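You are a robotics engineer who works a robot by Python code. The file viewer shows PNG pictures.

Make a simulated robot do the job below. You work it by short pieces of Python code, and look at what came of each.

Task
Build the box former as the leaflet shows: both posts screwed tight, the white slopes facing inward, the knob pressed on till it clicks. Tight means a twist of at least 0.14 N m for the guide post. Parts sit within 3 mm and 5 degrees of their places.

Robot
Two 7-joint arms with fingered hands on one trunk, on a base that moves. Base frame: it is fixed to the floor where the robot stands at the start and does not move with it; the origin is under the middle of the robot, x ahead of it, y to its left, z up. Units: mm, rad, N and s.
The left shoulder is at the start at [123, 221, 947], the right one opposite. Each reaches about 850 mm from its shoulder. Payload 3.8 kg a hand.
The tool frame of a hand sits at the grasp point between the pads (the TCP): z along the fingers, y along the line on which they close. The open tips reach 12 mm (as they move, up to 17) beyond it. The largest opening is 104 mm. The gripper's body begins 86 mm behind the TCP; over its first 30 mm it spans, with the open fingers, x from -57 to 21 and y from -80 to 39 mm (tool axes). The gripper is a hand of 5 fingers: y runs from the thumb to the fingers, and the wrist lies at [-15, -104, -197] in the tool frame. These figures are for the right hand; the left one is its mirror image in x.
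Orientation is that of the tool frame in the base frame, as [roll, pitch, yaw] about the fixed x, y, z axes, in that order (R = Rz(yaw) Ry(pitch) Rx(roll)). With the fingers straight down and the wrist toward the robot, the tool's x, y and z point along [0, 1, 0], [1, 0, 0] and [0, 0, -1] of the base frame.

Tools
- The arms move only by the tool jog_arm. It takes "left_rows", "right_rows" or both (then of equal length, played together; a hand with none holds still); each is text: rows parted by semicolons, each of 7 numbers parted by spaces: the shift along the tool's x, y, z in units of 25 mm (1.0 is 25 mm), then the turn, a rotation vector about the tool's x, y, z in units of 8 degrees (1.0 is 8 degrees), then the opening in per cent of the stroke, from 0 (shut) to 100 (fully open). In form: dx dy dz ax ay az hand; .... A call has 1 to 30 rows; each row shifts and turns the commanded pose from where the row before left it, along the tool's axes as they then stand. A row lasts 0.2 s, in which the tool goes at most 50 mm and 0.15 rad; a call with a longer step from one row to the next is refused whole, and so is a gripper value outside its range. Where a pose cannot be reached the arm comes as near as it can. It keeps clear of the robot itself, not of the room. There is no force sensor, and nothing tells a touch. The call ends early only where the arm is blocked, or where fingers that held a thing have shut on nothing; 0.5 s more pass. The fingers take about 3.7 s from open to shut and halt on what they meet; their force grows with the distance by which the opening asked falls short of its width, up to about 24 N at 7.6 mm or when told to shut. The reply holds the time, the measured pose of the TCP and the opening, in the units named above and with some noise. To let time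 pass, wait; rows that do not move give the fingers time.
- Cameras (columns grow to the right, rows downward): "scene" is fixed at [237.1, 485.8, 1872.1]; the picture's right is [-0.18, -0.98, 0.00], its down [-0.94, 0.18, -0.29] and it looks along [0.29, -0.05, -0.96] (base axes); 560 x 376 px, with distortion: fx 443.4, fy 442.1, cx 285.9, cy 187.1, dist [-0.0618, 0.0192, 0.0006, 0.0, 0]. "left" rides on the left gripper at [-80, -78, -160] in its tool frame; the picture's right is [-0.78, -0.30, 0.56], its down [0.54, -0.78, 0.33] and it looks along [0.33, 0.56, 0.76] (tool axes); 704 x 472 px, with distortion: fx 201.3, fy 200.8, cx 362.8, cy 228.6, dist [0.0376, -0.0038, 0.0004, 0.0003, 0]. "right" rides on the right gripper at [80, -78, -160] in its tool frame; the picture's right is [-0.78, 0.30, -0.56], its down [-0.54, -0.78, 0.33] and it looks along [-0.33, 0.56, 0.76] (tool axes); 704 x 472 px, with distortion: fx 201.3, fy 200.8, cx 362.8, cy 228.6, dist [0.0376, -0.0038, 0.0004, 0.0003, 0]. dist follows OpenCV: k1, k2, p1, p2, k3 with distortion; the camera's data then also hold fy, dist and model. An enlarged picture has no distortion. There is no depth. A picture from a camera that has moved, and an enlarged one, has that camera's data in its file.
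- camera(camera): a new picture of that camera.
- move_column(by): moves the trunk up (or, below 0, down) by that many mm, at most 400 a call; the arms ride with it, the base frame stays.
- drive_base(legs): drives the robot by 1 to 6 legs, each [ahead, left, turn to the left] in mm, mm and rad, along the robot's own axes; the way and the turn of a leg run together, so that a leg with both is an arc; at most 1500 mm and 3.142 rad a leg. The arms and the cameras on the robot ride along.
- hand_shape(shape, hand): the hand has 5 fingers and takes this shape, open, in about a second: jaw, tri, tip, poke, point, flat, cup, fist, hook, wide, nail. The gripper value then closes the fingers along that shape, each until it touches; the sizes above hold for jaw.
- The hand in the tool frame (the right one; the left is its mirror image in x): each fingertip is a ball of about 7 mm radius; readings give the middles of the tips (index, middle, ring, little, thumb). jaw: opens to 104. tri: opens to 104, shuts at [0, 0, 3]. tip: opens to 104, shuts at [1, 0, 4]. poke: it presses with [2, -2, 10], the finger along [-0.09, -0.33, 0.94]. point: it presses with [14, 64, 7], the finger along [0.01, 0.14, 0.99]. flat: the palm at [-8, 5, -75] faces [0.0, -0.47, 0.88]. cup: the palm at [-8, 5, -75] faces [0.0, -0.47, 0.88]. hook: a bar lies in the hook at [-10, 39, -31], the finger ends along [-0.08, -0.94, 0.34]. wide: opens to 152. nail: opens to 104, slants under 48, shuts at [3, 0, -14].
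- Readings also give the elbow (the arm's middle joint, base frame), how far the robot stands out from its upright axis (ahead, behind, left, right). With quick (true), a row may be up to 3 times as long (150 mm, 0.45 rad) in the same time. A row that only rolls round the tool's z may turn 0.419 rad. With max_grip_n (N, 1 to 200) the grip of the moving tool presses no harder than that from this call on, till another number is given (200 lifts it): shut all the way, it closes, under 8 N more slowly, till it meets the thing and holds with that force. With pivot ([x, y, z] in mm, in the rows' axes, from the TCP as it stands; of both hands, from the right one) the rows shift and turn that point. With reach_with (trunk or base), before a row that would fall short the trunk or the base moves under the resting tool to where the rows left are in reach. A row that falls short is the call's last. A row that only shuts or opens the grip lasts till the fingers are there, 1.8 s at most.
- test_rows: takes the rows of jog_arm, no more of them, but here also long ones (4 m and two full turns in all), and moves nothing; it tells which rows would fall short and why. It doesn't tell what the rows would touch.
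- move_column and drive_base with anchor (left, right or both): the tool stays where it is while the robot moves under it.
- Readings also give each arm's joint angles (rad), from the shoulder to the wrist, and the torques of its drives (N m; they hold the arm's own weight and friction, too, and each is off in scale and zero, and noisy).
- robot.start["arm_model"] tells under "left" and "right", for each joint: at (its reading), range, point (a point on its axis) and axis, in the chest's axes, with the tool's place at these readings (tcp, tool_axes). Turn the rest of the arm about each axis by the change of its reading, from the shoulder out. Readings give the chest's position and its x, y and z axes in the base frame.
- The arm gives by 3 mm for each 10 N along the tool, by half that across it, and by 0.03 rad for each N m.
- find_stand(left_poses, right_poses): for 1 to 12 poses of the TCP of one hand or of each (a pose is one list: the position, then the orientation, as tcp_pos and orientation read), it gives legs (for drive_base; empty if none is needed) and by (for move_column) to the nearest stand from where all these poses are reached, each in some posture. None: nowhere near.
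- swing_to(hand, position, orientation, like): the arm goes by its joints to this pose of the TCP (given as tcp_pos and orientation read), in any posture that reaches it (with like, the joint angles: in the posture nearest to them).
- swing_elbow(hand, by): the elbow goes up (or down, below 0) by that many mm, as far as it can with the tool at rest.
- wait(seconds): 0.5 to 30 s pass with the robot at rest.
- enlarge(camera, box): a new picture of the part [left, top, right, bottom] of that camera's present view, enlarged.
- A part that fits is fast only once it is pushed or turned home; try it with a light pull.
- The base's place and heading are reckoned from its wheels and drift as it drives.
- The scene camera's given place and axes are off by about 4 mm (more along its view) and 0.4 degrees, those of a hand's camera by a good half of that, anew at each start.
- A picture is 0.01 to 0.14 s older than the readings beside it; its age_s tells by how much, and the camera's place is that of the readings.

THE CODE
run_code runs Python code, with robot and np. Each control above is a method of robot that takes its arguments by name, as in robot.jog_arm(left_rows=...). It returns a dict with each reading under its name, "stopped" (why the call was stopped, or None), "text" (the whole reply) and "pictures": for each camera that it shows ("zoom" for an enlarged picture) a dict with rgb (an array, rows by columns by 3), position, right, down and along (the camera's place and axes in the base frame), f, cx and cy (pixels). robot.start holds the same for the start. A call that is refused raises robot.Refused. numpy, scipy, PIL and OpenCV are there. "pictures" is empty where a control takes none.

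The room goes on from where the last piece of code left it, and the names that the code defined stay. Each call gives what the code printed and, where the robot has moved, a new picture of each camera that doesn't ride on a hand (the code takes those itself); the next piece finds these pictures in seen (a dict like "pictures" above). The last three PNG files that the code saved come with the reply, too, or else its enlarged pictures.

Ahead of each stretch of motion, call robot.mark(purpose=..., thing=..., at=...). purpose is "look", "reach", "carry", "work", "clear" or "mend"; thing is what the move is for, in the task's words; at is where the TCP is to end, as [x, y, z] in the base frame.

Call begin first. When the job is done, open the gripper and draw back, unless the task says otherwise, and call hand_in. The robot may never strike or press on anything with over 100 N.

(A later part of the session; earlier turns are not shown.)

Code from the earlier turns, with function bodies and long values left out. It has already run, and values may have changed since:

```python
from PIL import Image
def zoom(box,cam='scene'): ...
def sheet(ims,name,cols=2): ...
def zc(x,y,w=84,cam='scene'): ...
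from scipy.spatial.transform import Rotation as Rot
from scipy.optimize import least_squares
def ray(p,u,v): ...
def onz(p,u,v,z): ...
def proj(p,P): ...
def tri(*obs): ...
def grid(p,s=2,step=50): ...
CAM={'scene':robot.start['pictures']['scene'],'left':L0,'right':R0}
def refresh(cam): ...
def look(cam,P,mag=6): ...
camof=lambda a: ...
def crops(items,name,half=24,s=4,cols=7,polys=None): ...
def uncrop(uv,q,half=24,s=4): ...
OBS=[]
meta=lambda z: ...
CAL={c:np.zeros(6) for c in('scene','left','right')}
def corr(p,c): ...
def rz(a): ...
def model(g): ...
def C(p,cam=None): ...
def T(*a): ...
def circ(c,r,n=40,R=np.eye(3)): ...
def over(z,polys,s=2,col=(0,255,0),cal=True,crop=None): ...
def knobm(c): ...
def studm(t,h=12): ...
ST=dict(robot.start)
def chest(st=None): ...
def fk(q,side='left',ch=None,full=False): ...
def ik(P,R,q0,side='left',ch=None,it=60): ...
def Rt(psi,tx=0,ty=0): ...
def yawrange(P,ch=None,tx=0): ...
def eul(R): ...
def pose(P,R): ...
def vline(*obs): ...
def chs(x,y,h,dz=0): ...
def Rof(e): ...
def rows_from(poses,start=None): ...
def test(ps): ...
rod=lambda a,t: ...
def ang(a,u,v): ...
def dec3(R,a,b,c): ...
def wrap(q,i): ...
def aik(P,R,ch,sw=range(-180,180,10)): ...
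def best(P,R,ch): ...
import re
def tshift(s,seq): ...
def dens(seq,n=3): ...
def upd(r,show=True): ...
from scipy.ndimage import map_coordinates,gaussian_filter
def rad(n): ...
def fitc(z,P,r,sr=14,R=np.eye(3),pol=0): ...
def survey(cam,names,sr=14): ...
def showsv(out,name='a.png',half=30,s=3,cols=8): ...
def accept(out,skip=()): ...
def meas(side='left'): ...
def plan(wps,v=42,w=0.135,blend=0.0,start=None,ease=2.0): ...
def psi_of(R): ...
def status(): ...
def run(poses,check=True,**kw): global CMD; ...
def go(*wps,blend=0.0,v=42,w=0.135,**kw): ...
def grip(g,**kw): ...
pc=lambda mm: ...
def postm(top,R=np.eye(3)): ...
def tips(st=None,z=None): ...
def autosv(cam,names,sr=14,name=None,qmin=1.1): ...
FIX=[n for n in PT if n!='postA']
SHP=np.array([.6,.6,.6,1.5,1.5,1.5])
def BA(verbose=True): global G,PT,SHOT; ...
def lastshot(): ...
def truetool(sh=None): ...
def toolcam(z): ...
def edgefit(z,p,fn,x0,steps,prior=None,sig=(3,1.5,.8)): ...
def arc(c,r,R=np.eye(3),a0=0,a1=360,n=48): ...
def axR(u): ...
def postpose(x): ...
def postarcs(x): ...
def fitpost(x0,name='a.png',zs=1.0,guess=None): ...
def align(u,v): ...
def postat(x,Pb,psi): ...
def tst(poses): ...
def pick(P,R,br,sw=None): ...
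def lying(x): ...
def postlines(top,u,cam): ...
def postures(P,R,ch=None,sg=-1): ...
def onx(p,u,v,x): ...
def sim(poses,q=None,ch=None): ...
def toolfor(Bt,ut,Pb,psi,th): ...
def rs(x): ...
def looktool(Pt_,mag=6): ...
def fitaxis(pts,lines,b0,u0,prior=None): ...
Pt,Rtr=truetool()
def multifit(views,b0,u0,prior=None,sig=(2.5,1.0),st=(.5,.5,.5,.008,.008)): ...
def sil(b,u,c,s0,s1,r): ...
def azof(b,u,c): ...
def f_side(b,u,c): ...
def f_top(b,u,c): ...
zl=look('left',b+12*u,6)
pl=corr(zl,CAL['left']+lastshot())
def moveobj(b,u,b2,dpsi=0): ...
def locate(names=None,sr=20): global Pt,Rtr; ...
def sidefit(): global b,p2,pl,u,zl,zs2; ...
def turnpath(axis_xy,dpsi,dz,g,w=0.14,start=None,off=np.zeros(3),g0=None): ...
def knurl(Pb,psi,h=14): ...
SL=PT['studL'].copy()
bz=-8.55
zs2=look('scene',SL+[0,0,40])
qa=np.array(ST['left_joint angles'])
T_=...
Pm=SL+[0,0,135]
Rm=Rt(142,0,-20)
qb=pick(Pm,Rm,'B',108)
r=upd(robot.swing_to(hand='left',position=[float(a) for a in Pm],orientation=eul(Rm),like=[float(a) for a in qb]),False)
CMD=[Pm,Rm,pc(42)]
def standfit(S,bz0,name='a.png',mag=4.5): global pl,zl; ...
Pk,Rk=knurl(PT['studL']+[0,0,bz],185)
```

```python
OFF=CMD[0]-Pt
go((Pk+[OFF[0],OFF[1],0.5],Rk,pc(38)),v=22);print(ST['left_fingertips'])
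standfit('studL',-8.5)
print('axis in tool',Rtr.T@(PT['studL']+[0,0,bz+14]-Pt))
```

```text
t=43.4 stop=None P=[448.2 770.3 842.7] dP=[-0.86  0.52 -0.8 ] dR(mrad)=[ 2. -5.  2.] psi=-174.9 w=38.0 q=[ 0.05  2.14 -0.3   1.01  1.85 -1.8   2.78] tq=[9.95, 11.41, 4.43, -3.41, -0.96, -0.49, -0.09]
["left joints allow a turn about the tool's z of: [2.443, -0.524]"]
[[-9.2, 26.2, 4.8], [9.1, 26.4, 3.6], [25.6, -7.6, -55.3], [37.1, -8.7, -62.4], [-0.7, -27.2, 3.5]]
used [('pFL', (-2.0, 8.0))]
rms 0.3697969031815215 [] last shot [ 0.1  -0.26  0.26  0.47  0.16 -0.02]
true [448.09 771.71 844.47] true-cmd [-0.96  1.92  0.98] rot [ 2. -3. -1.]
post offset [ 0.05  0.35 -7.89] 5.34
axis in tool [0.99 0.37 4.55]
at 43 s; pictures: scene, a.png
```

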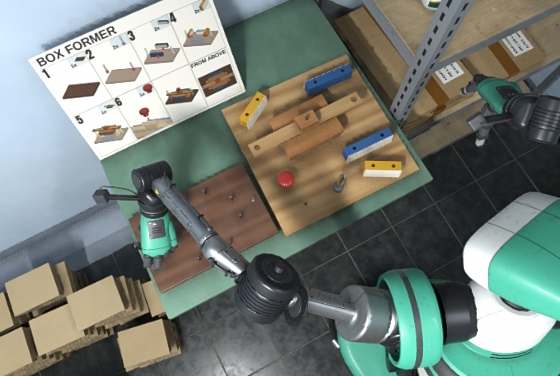

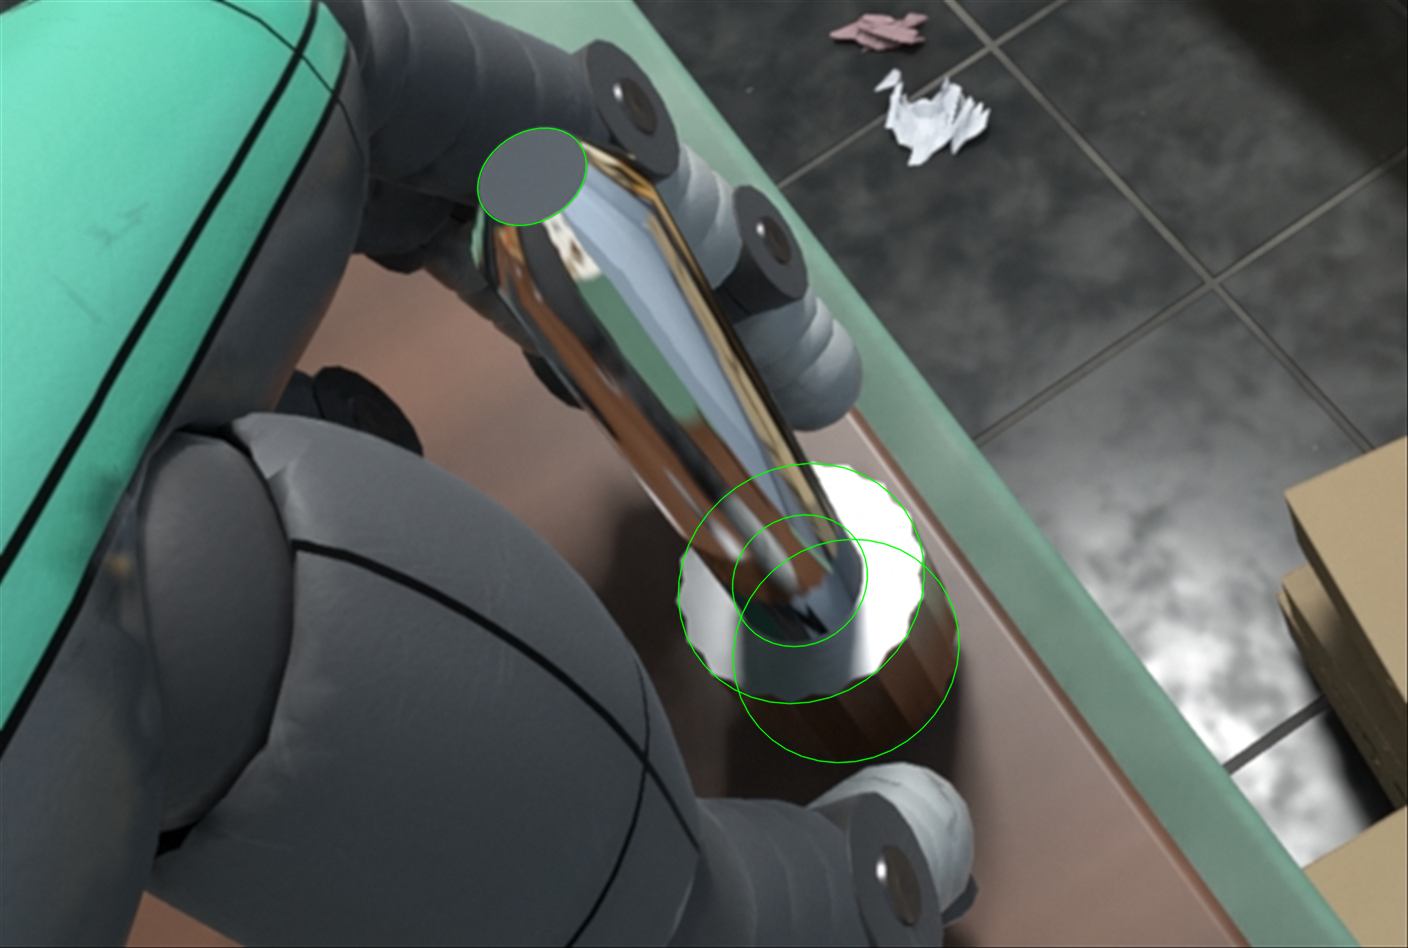

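```python
AXO=np.array([1.1,-1.6,0])
def kn(S,bz,psi,g,h=14): return (*knurl(PT[S]+AXO+[0,0,bz],psi,h),g)
def stroke(S,b0,b1,p0,p1,g0,g1=None,w=.147):
    g1=g0 if g1 is None else g1;n=max(2,int(abs(p1-p0)/6))
    return plan([kn(S,b0+(b1-b0)*t,p0+(p1-p0)*t,g0+(g1-g0)*t) for t in np.arange(1,n+1)/n],w=w,start=kn(S,b0,p0,g0),ease=1.5)
robot.mark(purpose='work',thing='guide post',at=[float(a) for a in kn('studL',-12,0,0)[0]])
run([kn('studL',-8.8,185,pc(32)),kn('studL',-8.8,185,0)],max_grip_n=10);print(ST['left_fingertips'])
standfit('studL',-8.5,'a.png')
run(stroke('studL',-8.8,-8.8,185,5,0));print(ST['left_fingertips'])
standfit('studL',-9,'b.png')
```

```text
t=45.3 stop=None P=[448.2 768.1 842.5] dP=[-0.73 -0.95 -0.23] dR(mrad)=[ 1. -4. -0.] psi=-175.0 w=17.9 q=[ 0.06  2.14 -0.3   1.02  1.85 -1.8   2.78] tq=[9.9, 12.47, 5.27, -3.53, -0.81, -0.11, -0.05]
["left joints allow a turn about the tool's z of: [2.443, -0.524]"]
[[-9.3, 15.9, 5.2], [7.8, 14.8, 3.8], [25.8, -7.4, -60.2], [35.7, -7.9, -66.6], [-0.6, -17.7, 2.4]]
used [('pFL', (-7.0, 8.0))]
rms 0.36853276401707985 [] last shot [ 0.49 -0.29  0.38  0.58  0.52 -0.32]
true [447.83 769.74 843.39] true-cmd [-1.11  0.69  0.66] rot [-1. -1. -3.]
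post offset [-0.05  0.06 -8.53] 5.18
t=50.5 stop=None P=[447.6 773.4 843.6] dP=[-1.13  1.11  0.86] dR(mrad)=[ 8. -4.  2.] psi=5.1 w=18.1 q=[ 1.71  1.78 -1.08  0.7   2.14 -1.55 -0.74] tq=[2.16, 2.56, 8.43, 1.52, 1.83, -0.46, 0.02]
["left joints allow a turn about the tool's z of: [0.175, -2.443]"]
[[-8.3, 14.5, 4.0], [10.2, 13.6, 4.2], [26.2, -3.8, -66.2], [36.9, -5.8, -70.2], [-0.6, -17.7, 2.4]]
used [('pL1', (4.0, 1.0)), ('pL2', (5.0, 3.0)), ('pFL', (4.0, -0.0)), ('pFR', (5.0, -0.0)), ('pNL', (10.0, 4.0)), ('y2a', (7.0, -3.0)), ('y2b', (7.0, -3.0)), ('ph_l', (11.0, -4.0))]
rms 0.37779212570851783 [] last shot [-0.24 -0.2   0.97 -0.04 -0.77 -1.05]
true [448.03 773.55 842.67] true-cmd [-0.7   1.26 -0.07] rot [ 9. -2.  2.]
post offset [ 0.05 -0.02 -9.18] 5.11
at 50 s; pictures: scene, a.png, b.png
```

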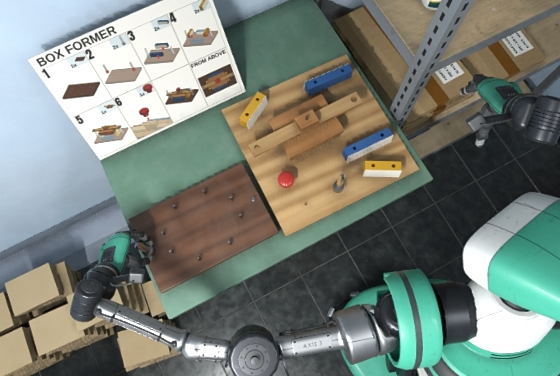

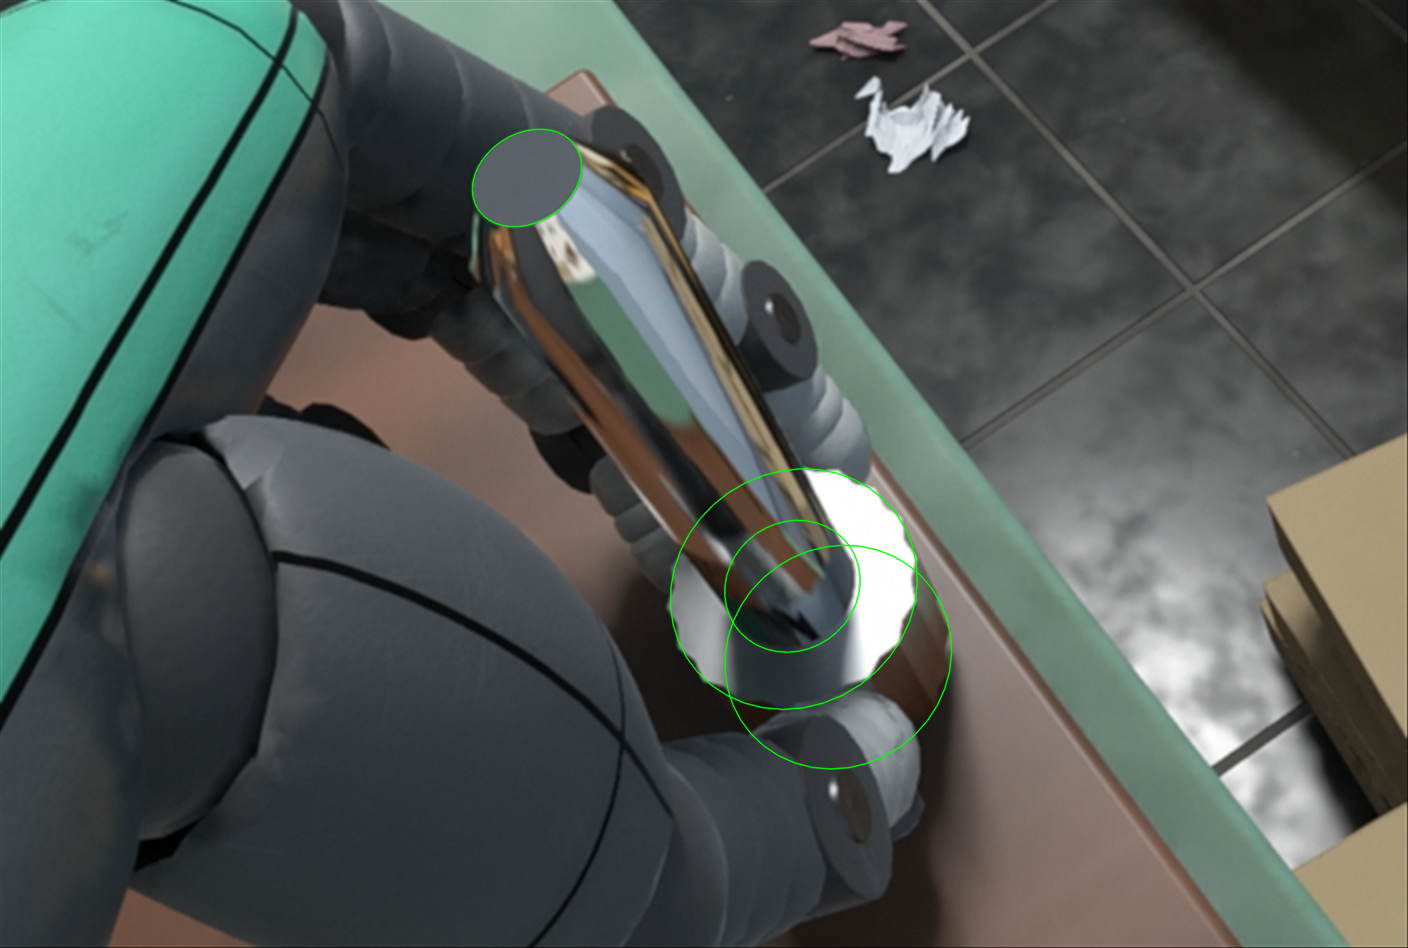

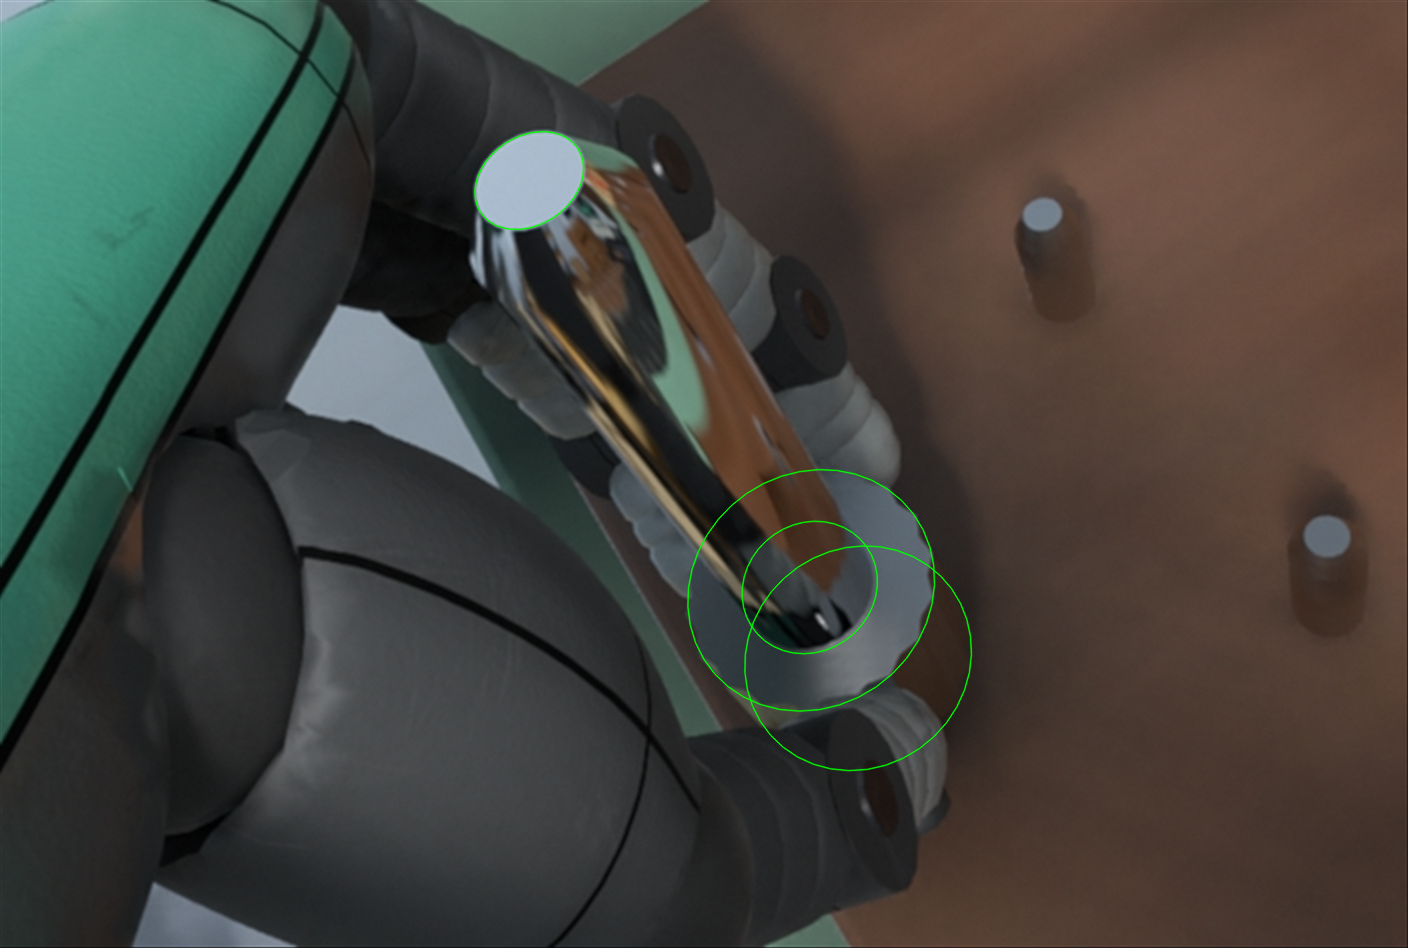

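```python
def boardcheck():
    s=survey('scene',['studR','pR1','pR2','pFR','pNR','pFL','pNL'],10)
    d=[(o[0],o[8].round(1).tolist()) for o in s if o[7]>1.2];print('board',d);return max([np.abs(x[1]).max() for x in d] or [0])
def back(S,b0,p0,p1,**kw):
    ps=[(CMD[0],CMD[1],pc(37))]+stroke(S,b0+.8,b0,p0,p1,pc(37));ps+=[(ps[-1][0],ps[-1][1],0)]
    run(ps,**kw)
h=-9.18
for i in range(3):
    back('studL',h-.3,5,185)
    run(stroke('studL',h-.3,h-.7,185,5,0));print(ST['left_fingertips'])
    x=standfit('studL',h-.6,'b.png');d=boardcheck();dh=x[2]-h;h=x[2]
    if dh>-.4 or d>1.5:break
```

```text
t=58.2 stop=None P=[447.9 768.6 843.7] dP=[-1.06 -0.32  1.56] dR(mrad)=[-3.  1. -2.] psi=-175.1 w=18.8 q=[ 0.06  2.14 -0.3   1.02  1.84 -1.81  2.78] tq=[9.62, 11.73, 5.05, -3.63, -0.86, -0.48, -0.05]
["left joints allow a turn about the tool's z of: [2.443, -0.524]"]
t=63.5 stop=None P=[448.1 773.6 842.5] dP=[-0.56  1.36  0.76] dR(mrad)=[ 5. -4. -1.] psi=5.0 w=18.1 q=[ 1.71  1.78 -1.07  0.69  2.13 -1.56 -0.74] tq=[2.92, 4.37, 7.54, 0.99, 1.38, -0.33, -0.03]
["left joints allow a turn about the tool's z of: [0.175, -2.443]"]
[[-8.9, 14.4, 3.9], [10.6, 14.2, 3.2], [24.5, -4.7, -64.6], [37.4, -5.7, -70.5], [-0.6, -17.7, 2.4]]
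used [('pL1', (-4.0, 4.0)), ('pL2', (-4.0, 6.0)), ('pFL', (-4.0, 3.0)), ('pFR', (-4.0, 3.0)), ('pNL', (-3.0, 6.0)), ('y2a', (-3.0, -1.0)), ('y2b', (-3.0, -1.0)), ('ph_l', (-2.0, -0.0))]
rms 0.38250803389500154 [] last shot [ 0.44 -0.79  0.43 -0.78  0.59  1.16]
true [447.99 774.03 842.5 ] true-cmd [-0.67  1.79  0.76] rot [ 9. -1. -2.]
post offset [ 0.01  0.01 -9.78] 4.99
board [('studR', [0.1, -0.1]), ('pR1', [0.1, -0.0]), ('pR2', [-0.1, -0.1]), ('pFR', [0.4, -0.2]), ('pNR', [0.2, -0.2]), ('pFL', [0.1, -0.2]), ('pNL', [-0.1, -0.0])]
t=71.4 stop=None P=[447.8 769.1 843.9] dP=[-1.09  0.07  2.51] dR(mrad)=[ 2.  4. -4.] psi=-175.2 w=15.8 q=[ 0.07  2.13 -0.29  1.02  1.83 -1.81  2.78] tq=[9.15, 11.74, 5.42, -3.14, -0.35, -0.4, -0.1]
["left joints allow a turn about the tool's z of: [2.443, -0.524]"]
t=76.4 stop=None P=[450.  773.3 843.5] dP=[1.4  0.95 2.51] dR(mrad)=[ 8. -2.  5.] psi=5.3 w=16.8 q=[ 1.71  1.78 -1.07  0.71  2.13 -1.56 -0.73] tq=[1.74, 4.45, 7.55, 1.23, 1.23, -0.71, 0.03]
["left joints allow a turn about the tool's z of: [0.175, -2.443]"]
[[-7.7, 14.0, 4.7], [9.4, 13.9, 4.2], [25.6, -3.6, -65.4], [37.0, -5.2, -70.9], [1.1, -18.9, 1.9]]
used [('pL1', (-1.0, 1.0)), ('pL2', (-5.0, 2.0)), ('pFL', (2.0, 2.0)), ('pFR', (4.0, 6.0)), ('pNL', (-9.0, 8.0)), ('y2a', (12.0, 5.0)), ('y2b', (14.0, 5.0)), ('ph_l', (11.0, 10.0))]
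rms 0.3829716238831731 [] last shot [ 0.23 -0.3  -0.79 -2.62 -0.9  -9.87]
true [448.58 773.43 843.03] true-cmd [-0.02  1.08  2.04] rot [ 4. -1. 14.]
post offset [ -0.03   0.   -10.34] 4.92
board [('studR', [0.3, -0.4]), ('pR1', [0.1, -0.0]), ('pR2', [0.0, -0.1]), ('pFR', [0.5, -0.3]), ('pNR', [0.3, -0.2]), ('pFL', [0.2, -0.2]), ('pNL', [0.1, -0.1])]
t=84.9 stop=None P=[446.8 768.9 844.4] dP=[-2.16 -0.17  3.71] dR(mrad)=[-4.  5.  4.] psi=-174.7 w=17.3 q=[ 0.06  2.13 -0.28  1.01  1.83 -1.82  2.78] tq=[9.87, 11.68, 5.61, -3.63, -0.84, 0.28, -0.07]
["left joints allow a turn about the tool's z of: [2.443, -0.524]"]
t=90.2 stop=None P=[449.6 772.9 842.6] dP=[0.94 0.51 2.31] dR(mrad)=[ 4. -3. -1.] psi=5.0 w=17.7 q=[ 1.71  1.77 -1.06  0.69  2.13 -1.57 -0.74] tq=[2.61, 4.18, 6.93, 1.39, 1.19, -1.14, 0.06]
["left joints allow a turn about the tool's z of: [0.175, -2.443]"]
[[-7.9, 15.2, 3.7], [9.3, 12.8, 4.3], [24.3, -3.9, -65.4], [36.7, -5.0, -69.9], [0.2, -19.3, 3.2]]
used [('pL1', (3.0, -1.0)), ('pL2', (4.0, -1.0)), ('pFL', (1.0, -1.0)), ('pFR', (-1.0, 0.0)), ('pNL', (2.0, -3.0)), ('y2a', (-3.0, -1.0)), ('y2b', (-3.0, -1.0)), ('ph_l', (-4.0, 1.0))]
rms 0.4000921245384712 [] last shot [-0.93 -0.16 -0.36 -0.85  2.33  1.82]
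true [448.8  774.22 843.25] true-cmd [0.13 1.83 2.96] rot [ 3. -2. -4.]
post offset [ -0.    -0.08 -11.13] 4.89
board [('studR', [0.8, -0.5]), ('pR1', [0.6, 0.1]), ('pR2', [0.8, -0.2]), ('pFR', [0.9, 0.3]), ('pNR', [1.3, 0.2]), ('pFL', [0.5, 0.4]), ('pNL', [1.1, 0.4])]
at 90 s; pictures: scene, b.png
```

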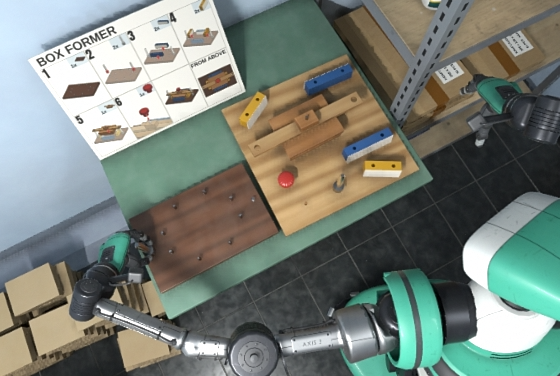

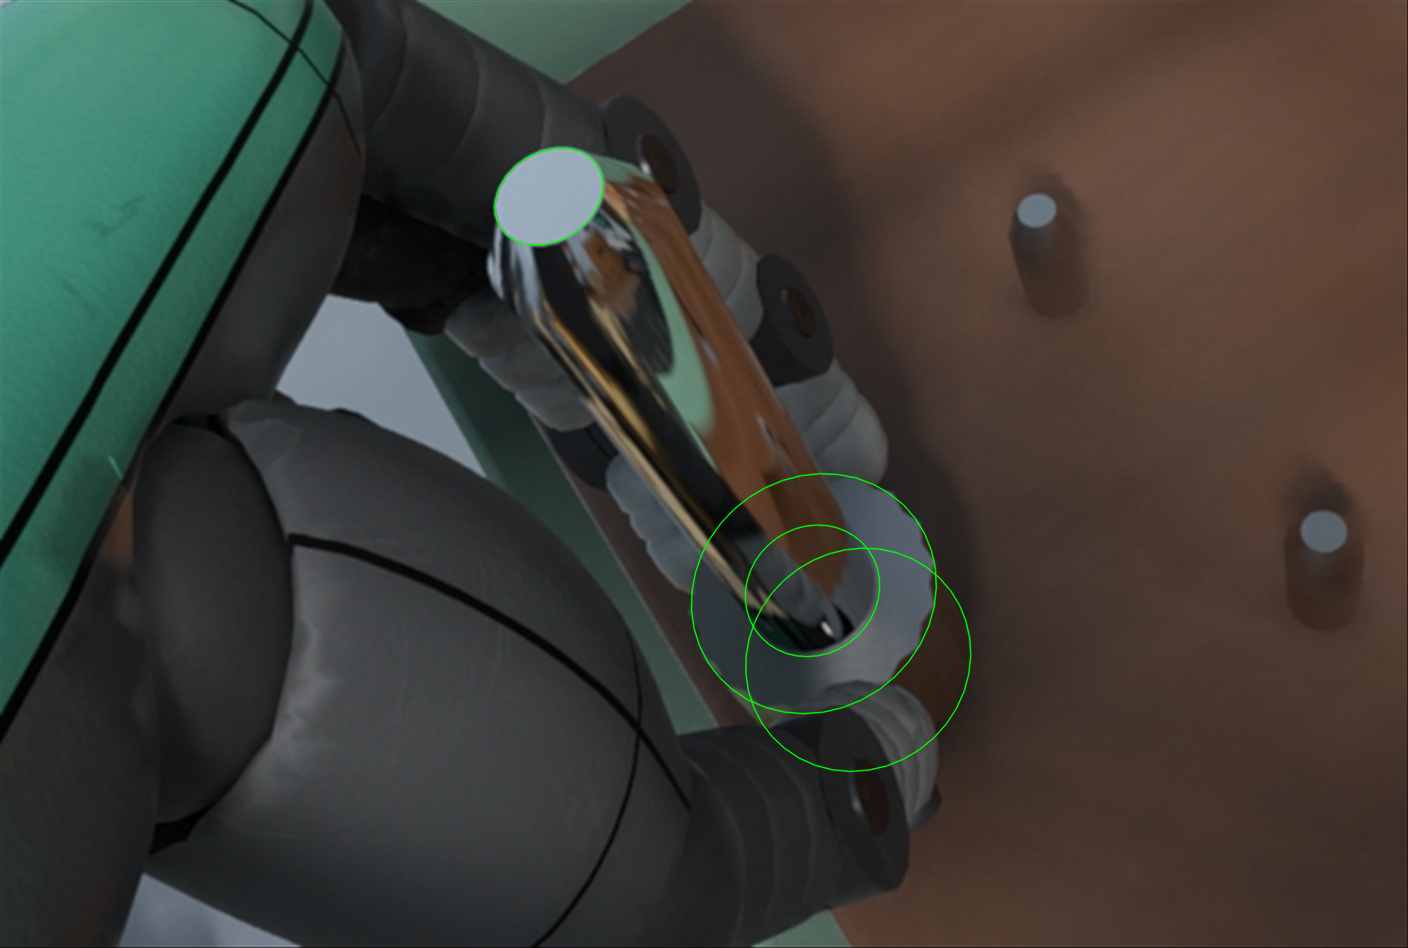

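```python
def replay(rows,P,R,nd):
    for row in rows.split(';'):
        v=np.round(np.array(row.split(),float),nd);P=P+R@v[:3]*25;R=R@Rot.from_rotvec(np.radians(v[3:6]*8)).as_matrix()
    return P,R
for nd in (1,2,3):
    c=list(kn('studL',-8.8,185,0));P,R=c[:2];calls=[stroke('studL',-8.8,-8.8,185,5,0)]
    for hh in(-9.18,-9.78,-10.34): calls+=[stroke('studL',hh+.5,hh-.3,5,185,0),stroke('studL',hh-.3,hh-.7,185,5,0)]
    print(nd)
    for ps in calls:
        P,R=replay(rows_from(ps,c),P,R,nd);c=ps[-1];print('  ',P-c[0],(Rot.from_matrix(R@c[1].T).as_rotvec()*1000).round())
```

```text
1
   [ 0.29 -3.32 -0.  ] [ -63.   -5. -105.]
   [ 0.   -0.    0.68] [ 0. -0. -0.]
   [ 0.29 -3.32  1.08] [ -63.   -5. -105.]
   [ 0.   -0.    1.28] [0. 0. 0.]
   [ 0.29 -3.32  1.68] [ -63.   -5. -105.]
   [ 0.   -0.    1.84] [ 0.  0. -0.]
   [ 0.29 -3.32  2.24] [ -63.   -5. -105.]
2
   [-0.23  0.07 -0.01] [ -6.  -1. -18.]
   [-0.5  -0.04  0.68] [-0.  0. -0.]
   [-0.72  0.03  1.07] [ -6.  -1. -18.]
   [-0.99 -0.14  1.84] [-0.  0. -0.]
   [-1.22 -0.07  2.23] [ -6.  -1. -18.]
   [-1.49 -0.24  2.95] [-0. -0.  0.]
   [-1.71 -0.17  3.34] [ -6.  -1. -18.]
3
   [0.06 0.14 0.18] [ 0.  0. -0.]
   [ 0.06 -0.   -0.02] [-0.  0.  0.]
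   [-0.08  0.1  -0.11] [ 0.  0. -0.]
   [-0.09 -0.02 -0.31] [-0.  0. -0.]
   [-0.23  0.08 -0.4 ] [ 0.  0. -0.]
   [-0.23 -0.05 -0.59] [-0.  0.  0.]
   [-0.37  0.05 -0.68] [ 0.  0. -0.]
at 90 s; pictures: none, as the robot has not moved
```

```python
def rows_from(poses,start=None,ret=False):
    P,R=(start or CMD)[:2];P=np.array(P,float);out=[]
    for P2,R2,g in poses:
        d=np.round(R.T@(np.array(P2)-P)/0.5)*0.5;a=np.degrees(Rot.from_matrix(R.T@R2).as_rotvec())/8
        out.append(' '.join(f'{x+0:.2f}' for x in d/25)+' '+' '.join(f'{x:.4f}' for x in a)+f' {g:.1f}');P,R=P+R@d,R2
    return ('; '.join(out),[P,R,g]) if ret else '; '.join(out)
def run(poses,check=True,**kw):
    global CMD
    if check:
        k=int(np.ceil(len(poses)/29));t=robot.test_rows(left_rows=rows_from(poses if len(poses)<=30 else poses[::k]+poses[-1:]))['text']
        if 'fall short' in t: raise RuntimeError(t)
    for i in range(0,len(poses),30):
        rows,c=rows_from(poses[i:i+30],ret=True);r=upd(robot.jog_arm(left_rows=rows,**kw),False);CMD=c;status()
        ex=[l for l in r['text'].split('\n') if not re.match(r'(time|left_|right_|trunk|robot x|stands|chest|left joints)',l)]
        if ex:print(ex)
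        if r['stopped']: raise RuntimeError(r['stopped'])
    return r
REF={o[0]:(o[4]-[o[3]['cx'],o[3]['cy']])/o[3]['f'] for o in OBS if o[1]=='scene' and o[2]==5}
def boardcheck():
    s=survey('scene',['studR','pR1','pR2','pFR','pNR','pFL','pNL'],10)
    d=[(o[0],((o[4]-[o[3]['cx'],o[3]['cy']])-REF[o[0]]*o[3]['f']).round(1).tolist()) for o in s if o[7]>1.2];print('board px',d);return max([np.abs(x[1]).max() for x in d] or [0])
boardcheck();print(G['bx'],G['by'],G['ba'],PT['studL'])
CMD[0]=CMD[0]+[0,0,3.0]
run([(CMD[0],CMD[1],pc(37))]+stroke('studL',h+2.5,h,5,185,pc(37)));print(ST['left_fingertips'])
x=standfit('studL',h,'b.png');print('axis in tool',Rtr.T@(PT['studL']+x+[0,0,14]-Pt))
```

```text
board px [('studR', [0.8, -0.4]), ('pR1', [0.6, 0.2]), ('pR2', [0.9, -0.1]), ('pFR', [0.9, 0.1]), ('pNR', [1.1, 0.3]), ('pFL', [0.3, 0.4]), ('pNL', [1.1, 0.5])]
489.32631802424606 641.7574319906491 17.695772695653154 [447.69 772.26 834.26]
t=96.3 stop=None P=[448.  767.8 840.5] dP=[-0.78 -1.41  0.2 ] dR(mrad)=[-1.  2. -1.] psi=-175.0 w=38.4 q=[ 0.06  2.13 -0.3   1.02  1.84 -1.81  2.78] tq=[9.59, 11.63, 4.62, -3.42, -0.96, -0.52, -0.08]
[[-7.7, 25.7, 4.9], [8.9, 26.5, 3.8], [25.1, -6.4, -55.6], [37.3, -7.7, -61.2], [0.0, -27.0, 2.6]]
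used [('pFL', (-5.0, 2.0))]
rms 0.39905190598408974 [] last shot [ 0.39 -0.03  0.13  0.14  0.38 -0.3 ]
true [448.21 769.89 840.09] true-cmd [-0.57  0.69 -0.2 ] rot [-5. -0. -4.]
post offset [  0.08   0.19 -10.87] 5.27
axis in tool [-1.47  0.23  3.39]
at 96 s; pictures: scene, b.png
```

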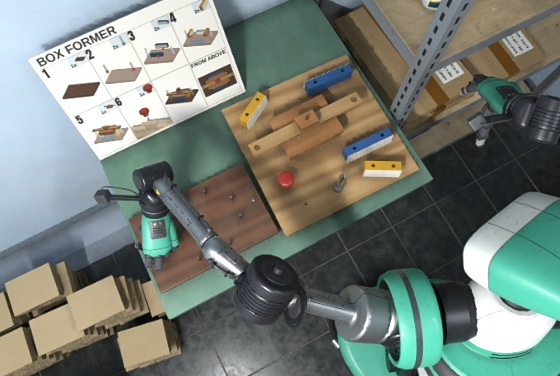

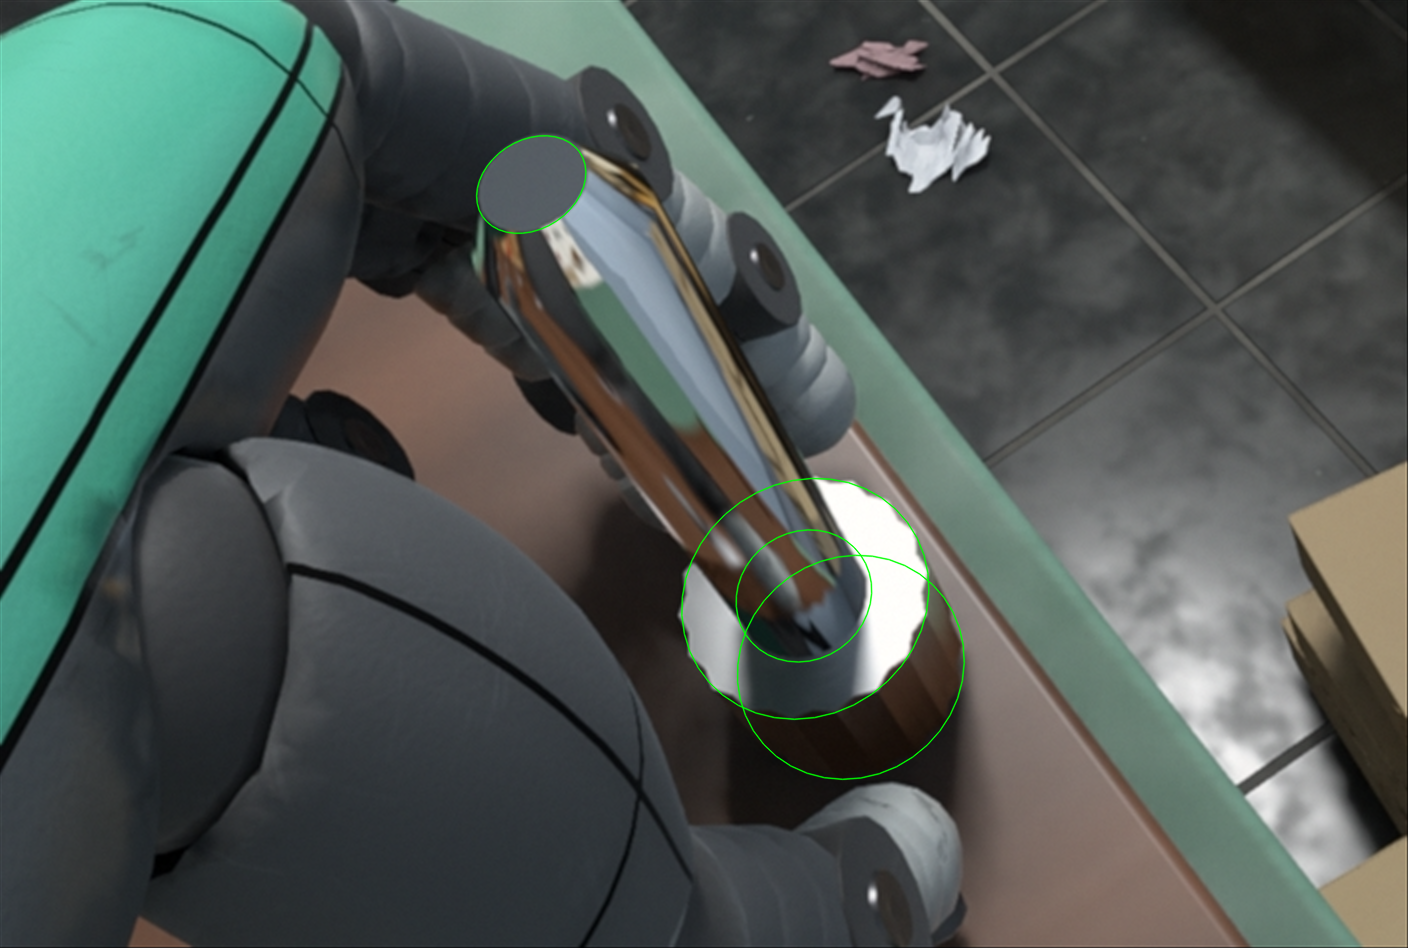

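```python
sh_=sorted({o[2] for o in OBS if o[1]=='left'});print(sh_)
OBS[:]=[o for o in OBS if not(o[1]=='left' and o[2] in sh_[-3:])];BA()
BN=['studL','studR','pL1','pL2','pR1','pR2','pFL','pFR','pNL','pNR'];BVIS=[n for n in BN if n!='studL'];FIX=[n for n in FIX if n not in('studL','pin')];G00=dict(G)
def boardfit():
    global PT
    s=[o for o in survey('scene',BVIS,12) if o[7]>1.25 and abs(o[6]-1)<.08]
    if len(s)<2: print('board not seen');return
    def rs(x):
        P=model({**G,'bx':x[0],'by':x[1],'ba':x[2]});return np.concatenate([proj(C(o[3]),P[o[0]])-o[4] for o in s])
    o=least_squares(rs,[G['bx'],G['by'],G['ba']],loss='soft_l1',f_scale=.5);G['bx'],G['by'],G['ba']=o.x;PT=model(G)
    print('board moved',o.x-[G00['bx'],G00['by'],G00['ba']],'n',len(s),'res',np.abs(o.fun).max().round(2))
def locate(names=None,sr=20):
    global Pt,Rtr,SHL
    s=[o for o in survey('left',names or FIX,sr) if o[7]>1.15 and abs(o[6]-1)<.08]
    def rs(x): return np.concatenate([(proj(corr(o[3],CAL['left']+x),PT[o[0]])-o[4])/.7 for o in s]+[x/SHP])
    o=least_squares(rs,np.zeros(6),loss='soft_l1',f_scale=2);SHL=sh=o.x;Pt,Rtr=truetool(sh)
    print('used',[a[0] for a in s],'res',np.abs(o.fun).max().round(1),'sh',sh,'true',Pt,'true-cmd',Pt-CMD[0],'rot',(Rot.from_matrix(Rtr@CMD[1].T).as_rotvec()*1000).round(0));return sh
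def phase(z,p,K,N=None):
    az=np.degrees(np.arctan2(*(p['position']-K)[[1,0]]));t=np.radians(np.arange(az-130,az+130,1.));rr=np.arange(11.8,14.3,.05)
    q=proj(p,K+np.stack([np.outer(np.cos(t),rr),np.outer(np.sin(t),rr),np.zeros((len(t),len(rr)))],-1));im=gaussian_filter(z['rgb'].astype(float),(.7,.7,0))
    v=np.stack([map_coordinates(im[...,k],[q[...,1],q[...,0]],order=1) for k in range(3)],-1)
    d=np.linalg.norm(v-v[:,:3].mean(1,keepdims=True),axis=2);e=rr[(d>.4*d.max(1,keepdims=True)).argmax(1)];e=np.clip(e-gaussian_filter(e,12),-.5,.5)
    c={n:(e*np.exp(1j*n*t)).mean() for n in([N] if N else range(12,25))};n=max(c,key=lambda k:abs(c[k]))
    return n,round(np.degrees(np.angle(c[n]))/n%(360/n),1),round(abs(c[n]),3)
def report(S,h0,name='b.png'):
    boardfit();x=standfit(S,h0,name);n,ph,a=phase(zl,pl,PT[S]+x+[0,0,22]);print('N',n,'phase',ph,'amp',a,'rel hand',round((ph-psi_of(Rtr))%(360/n),1),[ST['left_fingertips'][i] for i in(0,1,4)]);return x
report('studL',-11)
AXO=np.array([0.8,-1.0,0]);h=-11.05
run([kn('studL',h,185,pc(32)),kn('studL',h,185,0)]);report('studL',h,'a.png')
run(stroke('studL',h,h-.3,185,5,0));x=report('studL',h-.6)
```

```text
[0, 1, 4, 6, 8, 9, 10, 11, 13, 14, 15, 16, 17, 18, 19, 20, 21, 22, 24, 26, 29]
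bx=489.3±0.2, by=641.8±0.2, ba=17.7±0.1, zp=841.1±0.4, zs=834.3±0.4, ds=137.0±0.1, dy=90.6±0.1, hy=25.0±0.0, db=70.7±0.1, hb=40.0±0.0, zw=845.0±0.4, zpost=909.5±0.4, zbar=864.9±0.4, zpin=901.1±0.4, Ax=499.9±0.3, Ay=386.5±0.4, Bx=525.6±0.4, By=300.1±0.4, b1x=621.0±0.5, b1y=205.1±0.5, b1a=16.4±0.1, b2x=820.3±0.6, b2y=262.8±0.6, b2a=15.3±0.1, y1x=552.1±0.5, y1y=184.0±0.5, y1a=-11.7±0.1, y2x=768.2±0.4, y2y=474.4±0.4, y2a=48.6±0.1, ux=689.7±0.4, uy=349.8±0.4, ua=18.2±0.1
{'scene': array([ 4.85,  4.12,  5.12,  0.83, -3.76, -2.76]), 'left': array([-0.6 ,  1.44, -2.33, -1.44, -1.58,  3.35]), 'right': array([ 0.33, -1.95, -1.97, -0.39,  0.72, -1.59])}
rms 0.3825078304295355 [] last shot [ 0.44 -0.79  0.43 -0.78  0.59  1.16]
board moved [-0.14 -0.35  0.08] n 6 res 0.2
used ['pFL'] res 0.4 sh [ 0.25 -0.17  0.22  0.34  0.28 -0.16] true [447.98 769.79 840.14] true-cmd [-0.8   0.58 -0.16] rot [-5. -0. -4.]
post offset [  0.16   0.3  -11.08] 5.28
N 18 phase 1.0 amp 0.145 rel hand 16.2 [[-7.7, 25.7, 4.9], [8.9, 26.5, 3.8], [0.0, -27.0, 2.6]]
t=98.7 stop=None P=[448.  767.8 840.6] dP=[-0.29 -1.36  0.3 ] dR(mrad)=[-1.  2. -3.] psi=-175.1 w=19.1 q=[ 0.07  2.13 -0.3   1.03  1.84 -1.81  2.78] tq=[9.01, 11.69, 4.94, -3.89, -0.98, -0.49, -0.05]
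board moved [-0.16 -0.34  0.08] n 6 res 0.29
used ['pFL'] res 0.8 sh [ 0.05 -0.47  0.43  0.77  0.14  0.06] true [447.45 769.62 840.3 ] true-cmd [-0.83  0.45 -0.  ] rot [-5.  0. -6.]
post offset [  0.1    0.05 -11.46] 5.05
N 18 phase 1.6 amp 0.147 rel hand 16.9 [[-9.1, 16.4, 5.0], [9.5, 15.2, 2.8], [-0.3, -18.2, 2.7]]
t=103.7 stop=None P=[447.9 772.7 839.8] dP=[-0.14  0.31 -0.2 ] dR(mrad)=[ 4. -4.  0.] psi=5.0 w=17.4 q=[ 1.72  1.79 -1.09  0.71  2.15 -1.55 -0.74] tq=[2.83, 3.07, 8.06, 1.87, 2.06, -0.73, 0.11]
board moved [-0.14 -0.34  0.09] n 9 res 0.21
used ['pL1', 'pL2', 'pFL', 'pNL', 'y2a', 'y2b', 'ph_l'] res 1.0 sh [-0.02  0.25  0.23 -0.52  0.84 -1.53] true [447.3  773.53 840.58] true-cmd [-0.73  1.14  0.58] rot [ 6. -4.  0.]
post offset [ -0.01  -0.01 -11.63] 5.17
N 18 phase 1.8 amp 0.123 rel hand 16.8 [[-9.1, 16.4, 5.0], [7.9, 15.3, 4.3], [-0.3, -17.2, 2.9]]
at 104 s; pictures: scene, a.png, b.png
```

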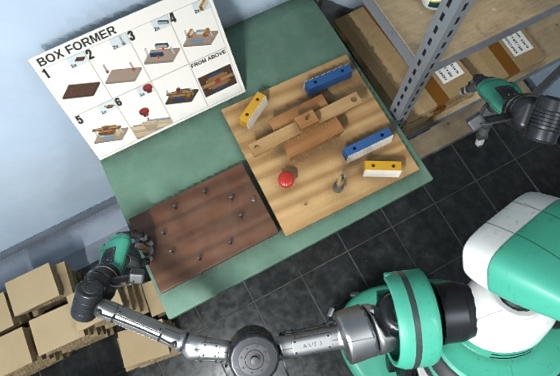

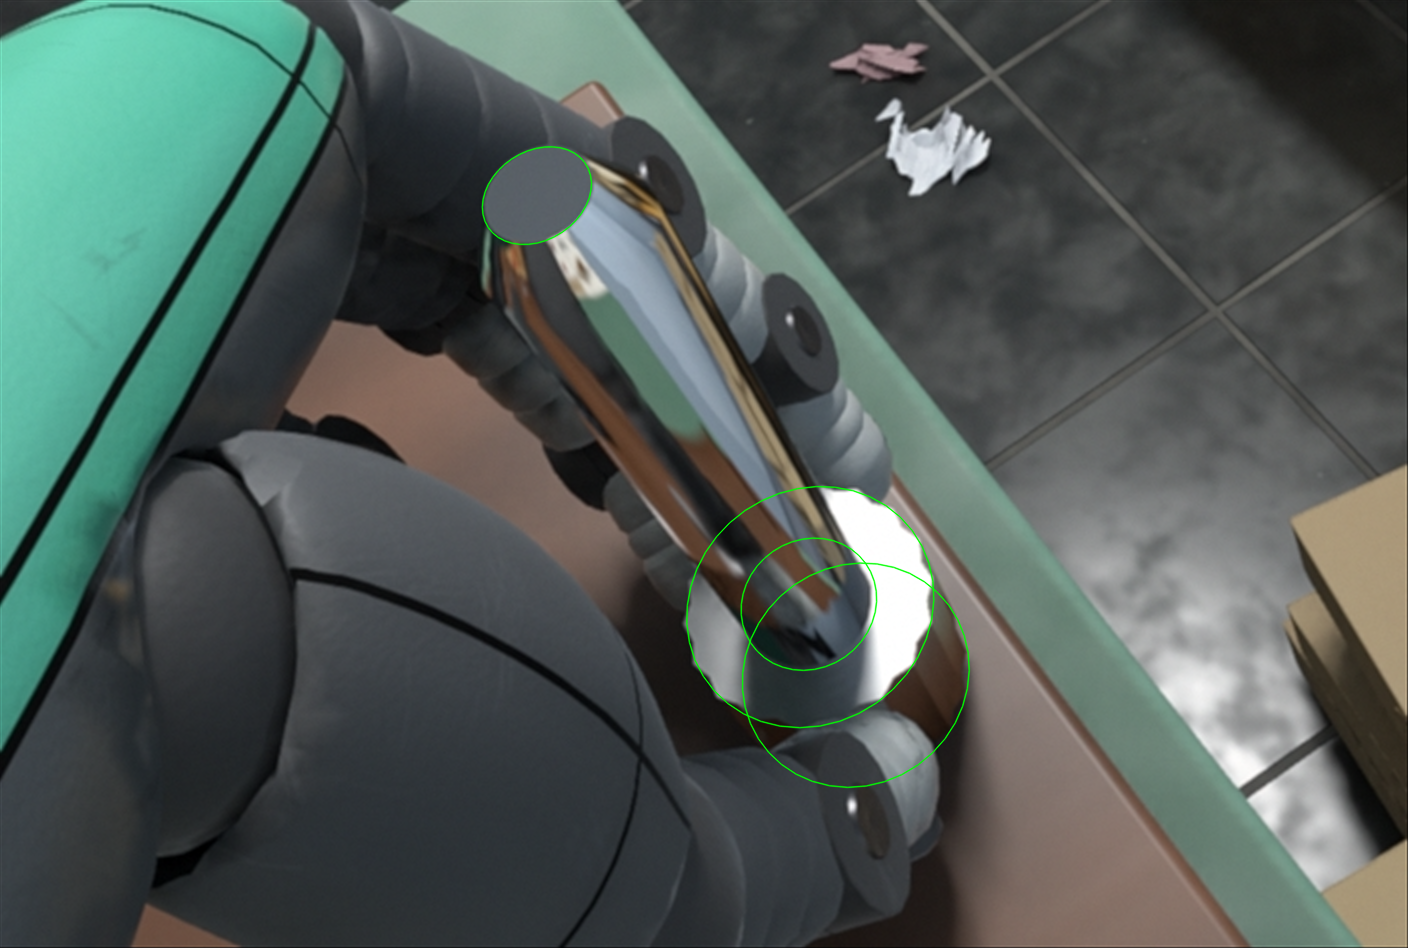

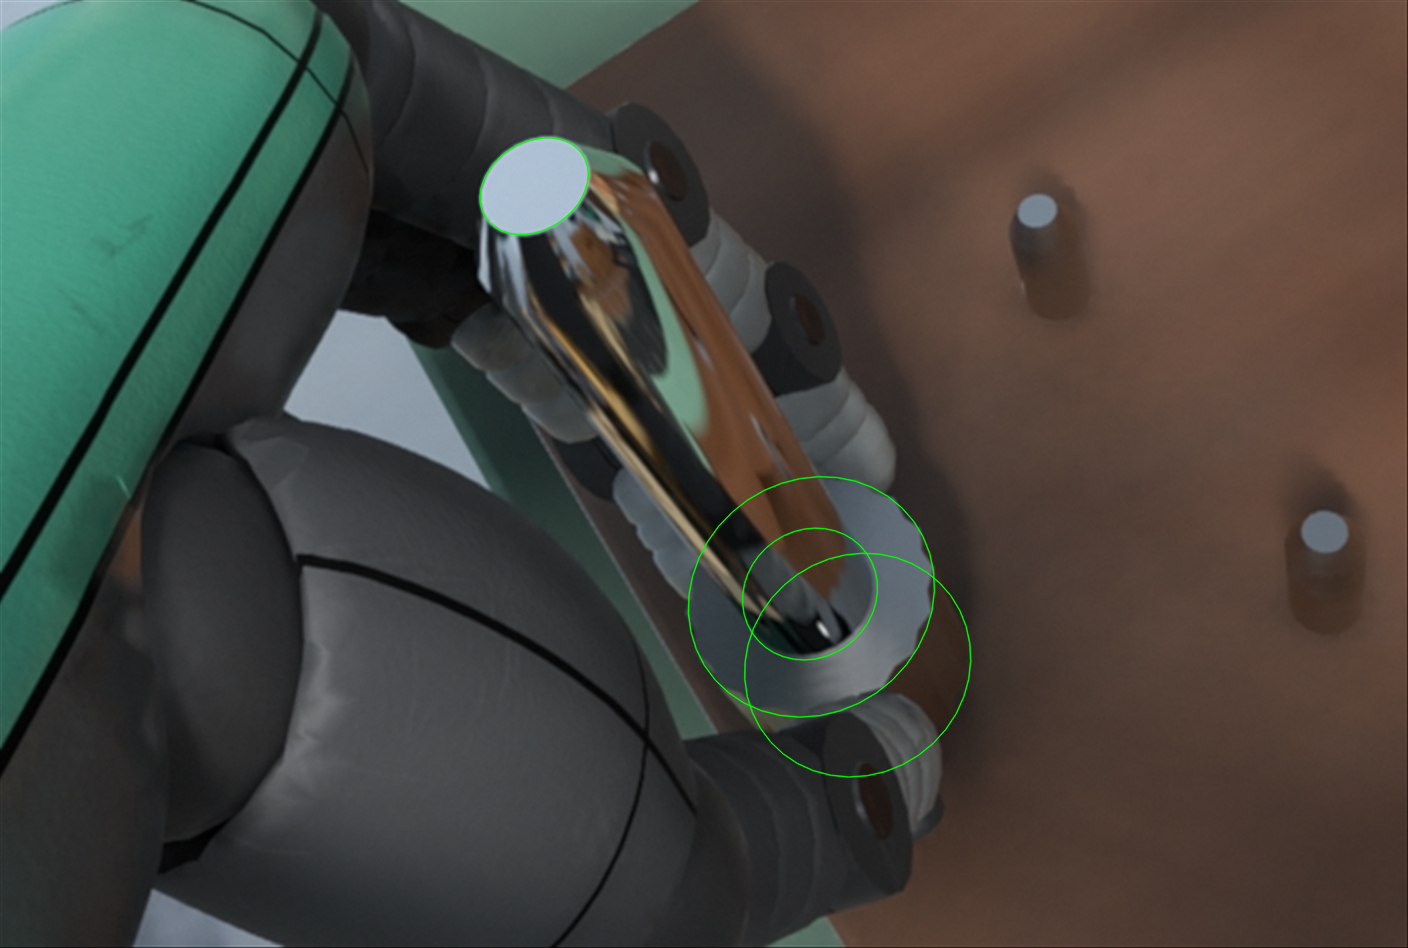

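```python
def report(S,h0,name='b.png'):
    boardfit();x=standfit(S,h0,name);n,ph,a=phase(zl,pl,PT[S]+x+[0,0,22],18);rel=(ph-psi_of(Rtr))%20
    print('>> psi',round(psi_of(Rtr),1),'phase',ph,'amp',a,'rel hand',round(rel,1),[ST['left_fingertips'][i] for i in(0,1,4)]);return x[2],ph,rel
h=-11.65
back('studL',h,5,185);_,_,rel0=report('studL',h,None);ba0=G['ba']
p=185
for p1 in (130,100,82,64,46,28,10):
    run(stroke('studL',h,h,p,p1,0));p=p1
    hh,ph,rel=report('studL',h-.3)
    if abs((rel-rel0+10)%20-10)>2.5 or abs(G['ba']-ba0)>.5:break
```

```text
t=111.4 stop=None P=[447.7 769.4 840.9] dP=[-0.54  0.32  0.9 ] dR(mrad)=[ 1.  4. -3.] psi=-175.2 w=16.6 q=[ 0.07  2.13 -0.3   1.03  1.84 -1.81  2.79] tq=[10.07, 11.89, 5.11, -3.54, -0.93, -0.25, -0.04]
board moved [-0.15 -0.35  0.07] n 6 res 0.29
used ['pFL'] res 0.5 sh [-0.21  0.27 -0.3  -0.49 -0.26  0.11] true [446.87 769.07 840.89] true-cmd [-1.37 -0.01  0.89] rot [-1.  3. -2.]
post offset [ -0.02   0.15 -11.46] 5.07
>> psi -175.1 phase 1.3 amp 0.145 rel hand 16.4 [[-9.1, 16.4, 5.0], [9.0, 13.7, 4.8], [0.2, -17.9, 2.4]]
t=113.6 stop=None P=[445.  768.7 840.3] dP=[-1.85 -0.85  0.3 ] dR(mrad)=[ 5.  3. -4.] psi=129.8 w=17.3 q=[ 0.75  2.33 -0.85  1.69  1.5  -1.2   2.28] tq=[3.99, 9.89, 7.83, -2.42, -0.29, 0.09, -0.15]
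board moved [-0.15 -0.35  0.1 ] n 6 res 0.17
used ['pL1', 'pFL', 'pNL'] res 4.5 sh [ 0.06 -0.45 -0.45 -0.92 -5.25 -6.81] true [445.12 770.35 840.59] true-cmd [-1.73  0.8   0.59] rot [7. 4. 3.]
post offset [  0.01  -0.06 -11.78] 4.63
>> psi 130.2 phase 8.1 amp 0.13 rel hand 17.9 [[-10.0, 15.8, 3.7], [9.0, 13.7, 4.8], [0.2, -17.9, 2.4]]
t=115.0 stop=None P=[445.2 771.3 839.2] dP=[-1.12  0.91 -0.8 ] dR(mrad)=[ 2.  7. -3.] psi=99.8 w=17.2 q=[ 0.99  2.4  -1.06  1.77  1.48 -0.83  1.77] tq=[1.5, 9.5, 9.64, -2.84, -0.33, 0.72, -0.07]
board moved [-0.14 -0.37  0.07] n 6 res 0.3
used ['pL1', 'pFL', 'pNL'] res 1.5 sh [ 0.2  -0.65  0.82  0.42 -1.08 -2.23] true [444.71 771.63 840.33] true-cmd [-1.61  1.24  0.33] rot [4. 7. 0.]
post offset [  0.06   0.   -11.95] 4.05
>> psi 100.0 phase 18.7 amp 0.138 rel hand 18.7 [[-9.4, 16.2, 4.5], [9.7, 13.9, 3.6], [-0.9, -18.0, 3.0]]
t=116.4 stop=None P=[443.7 772.1 839.9] dP=[-2.72  1.19  0.37] dR(mrad)=[3. 5. 1.] psi=82.1 w=17.3 q=[ 1.17  2.39 -1.16  1.72  1.63 -0.69  1.28] tq=[1.0, 7.38, 12.16, -2.19, 0.17, 1.35, -0.04]
board moved [-0.12 -0.37  0.08] n 8 res 0.33
used ['pL1', 'pL2', 'pFL', 'pNL'] res 2.4 sh [-0.02 -0.17 -0.2  -0.44 -0.8  -3.58] true [444.14 772.59 840.01] true-cmd [-2.28  1.69  0.48] rot [5. 5. 3.]
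post offset [  0.1    0.03 -12.01] 4.14
>> psi 82.2 phase 9.7 amp 0.11 rel hand 7.5 [[-9.4, 16.2, 4.5], [8.6, 13.5, 4.0], [-2.9, -18.4, 3.1]]
at 116 s; pictures: scene, b.png
```

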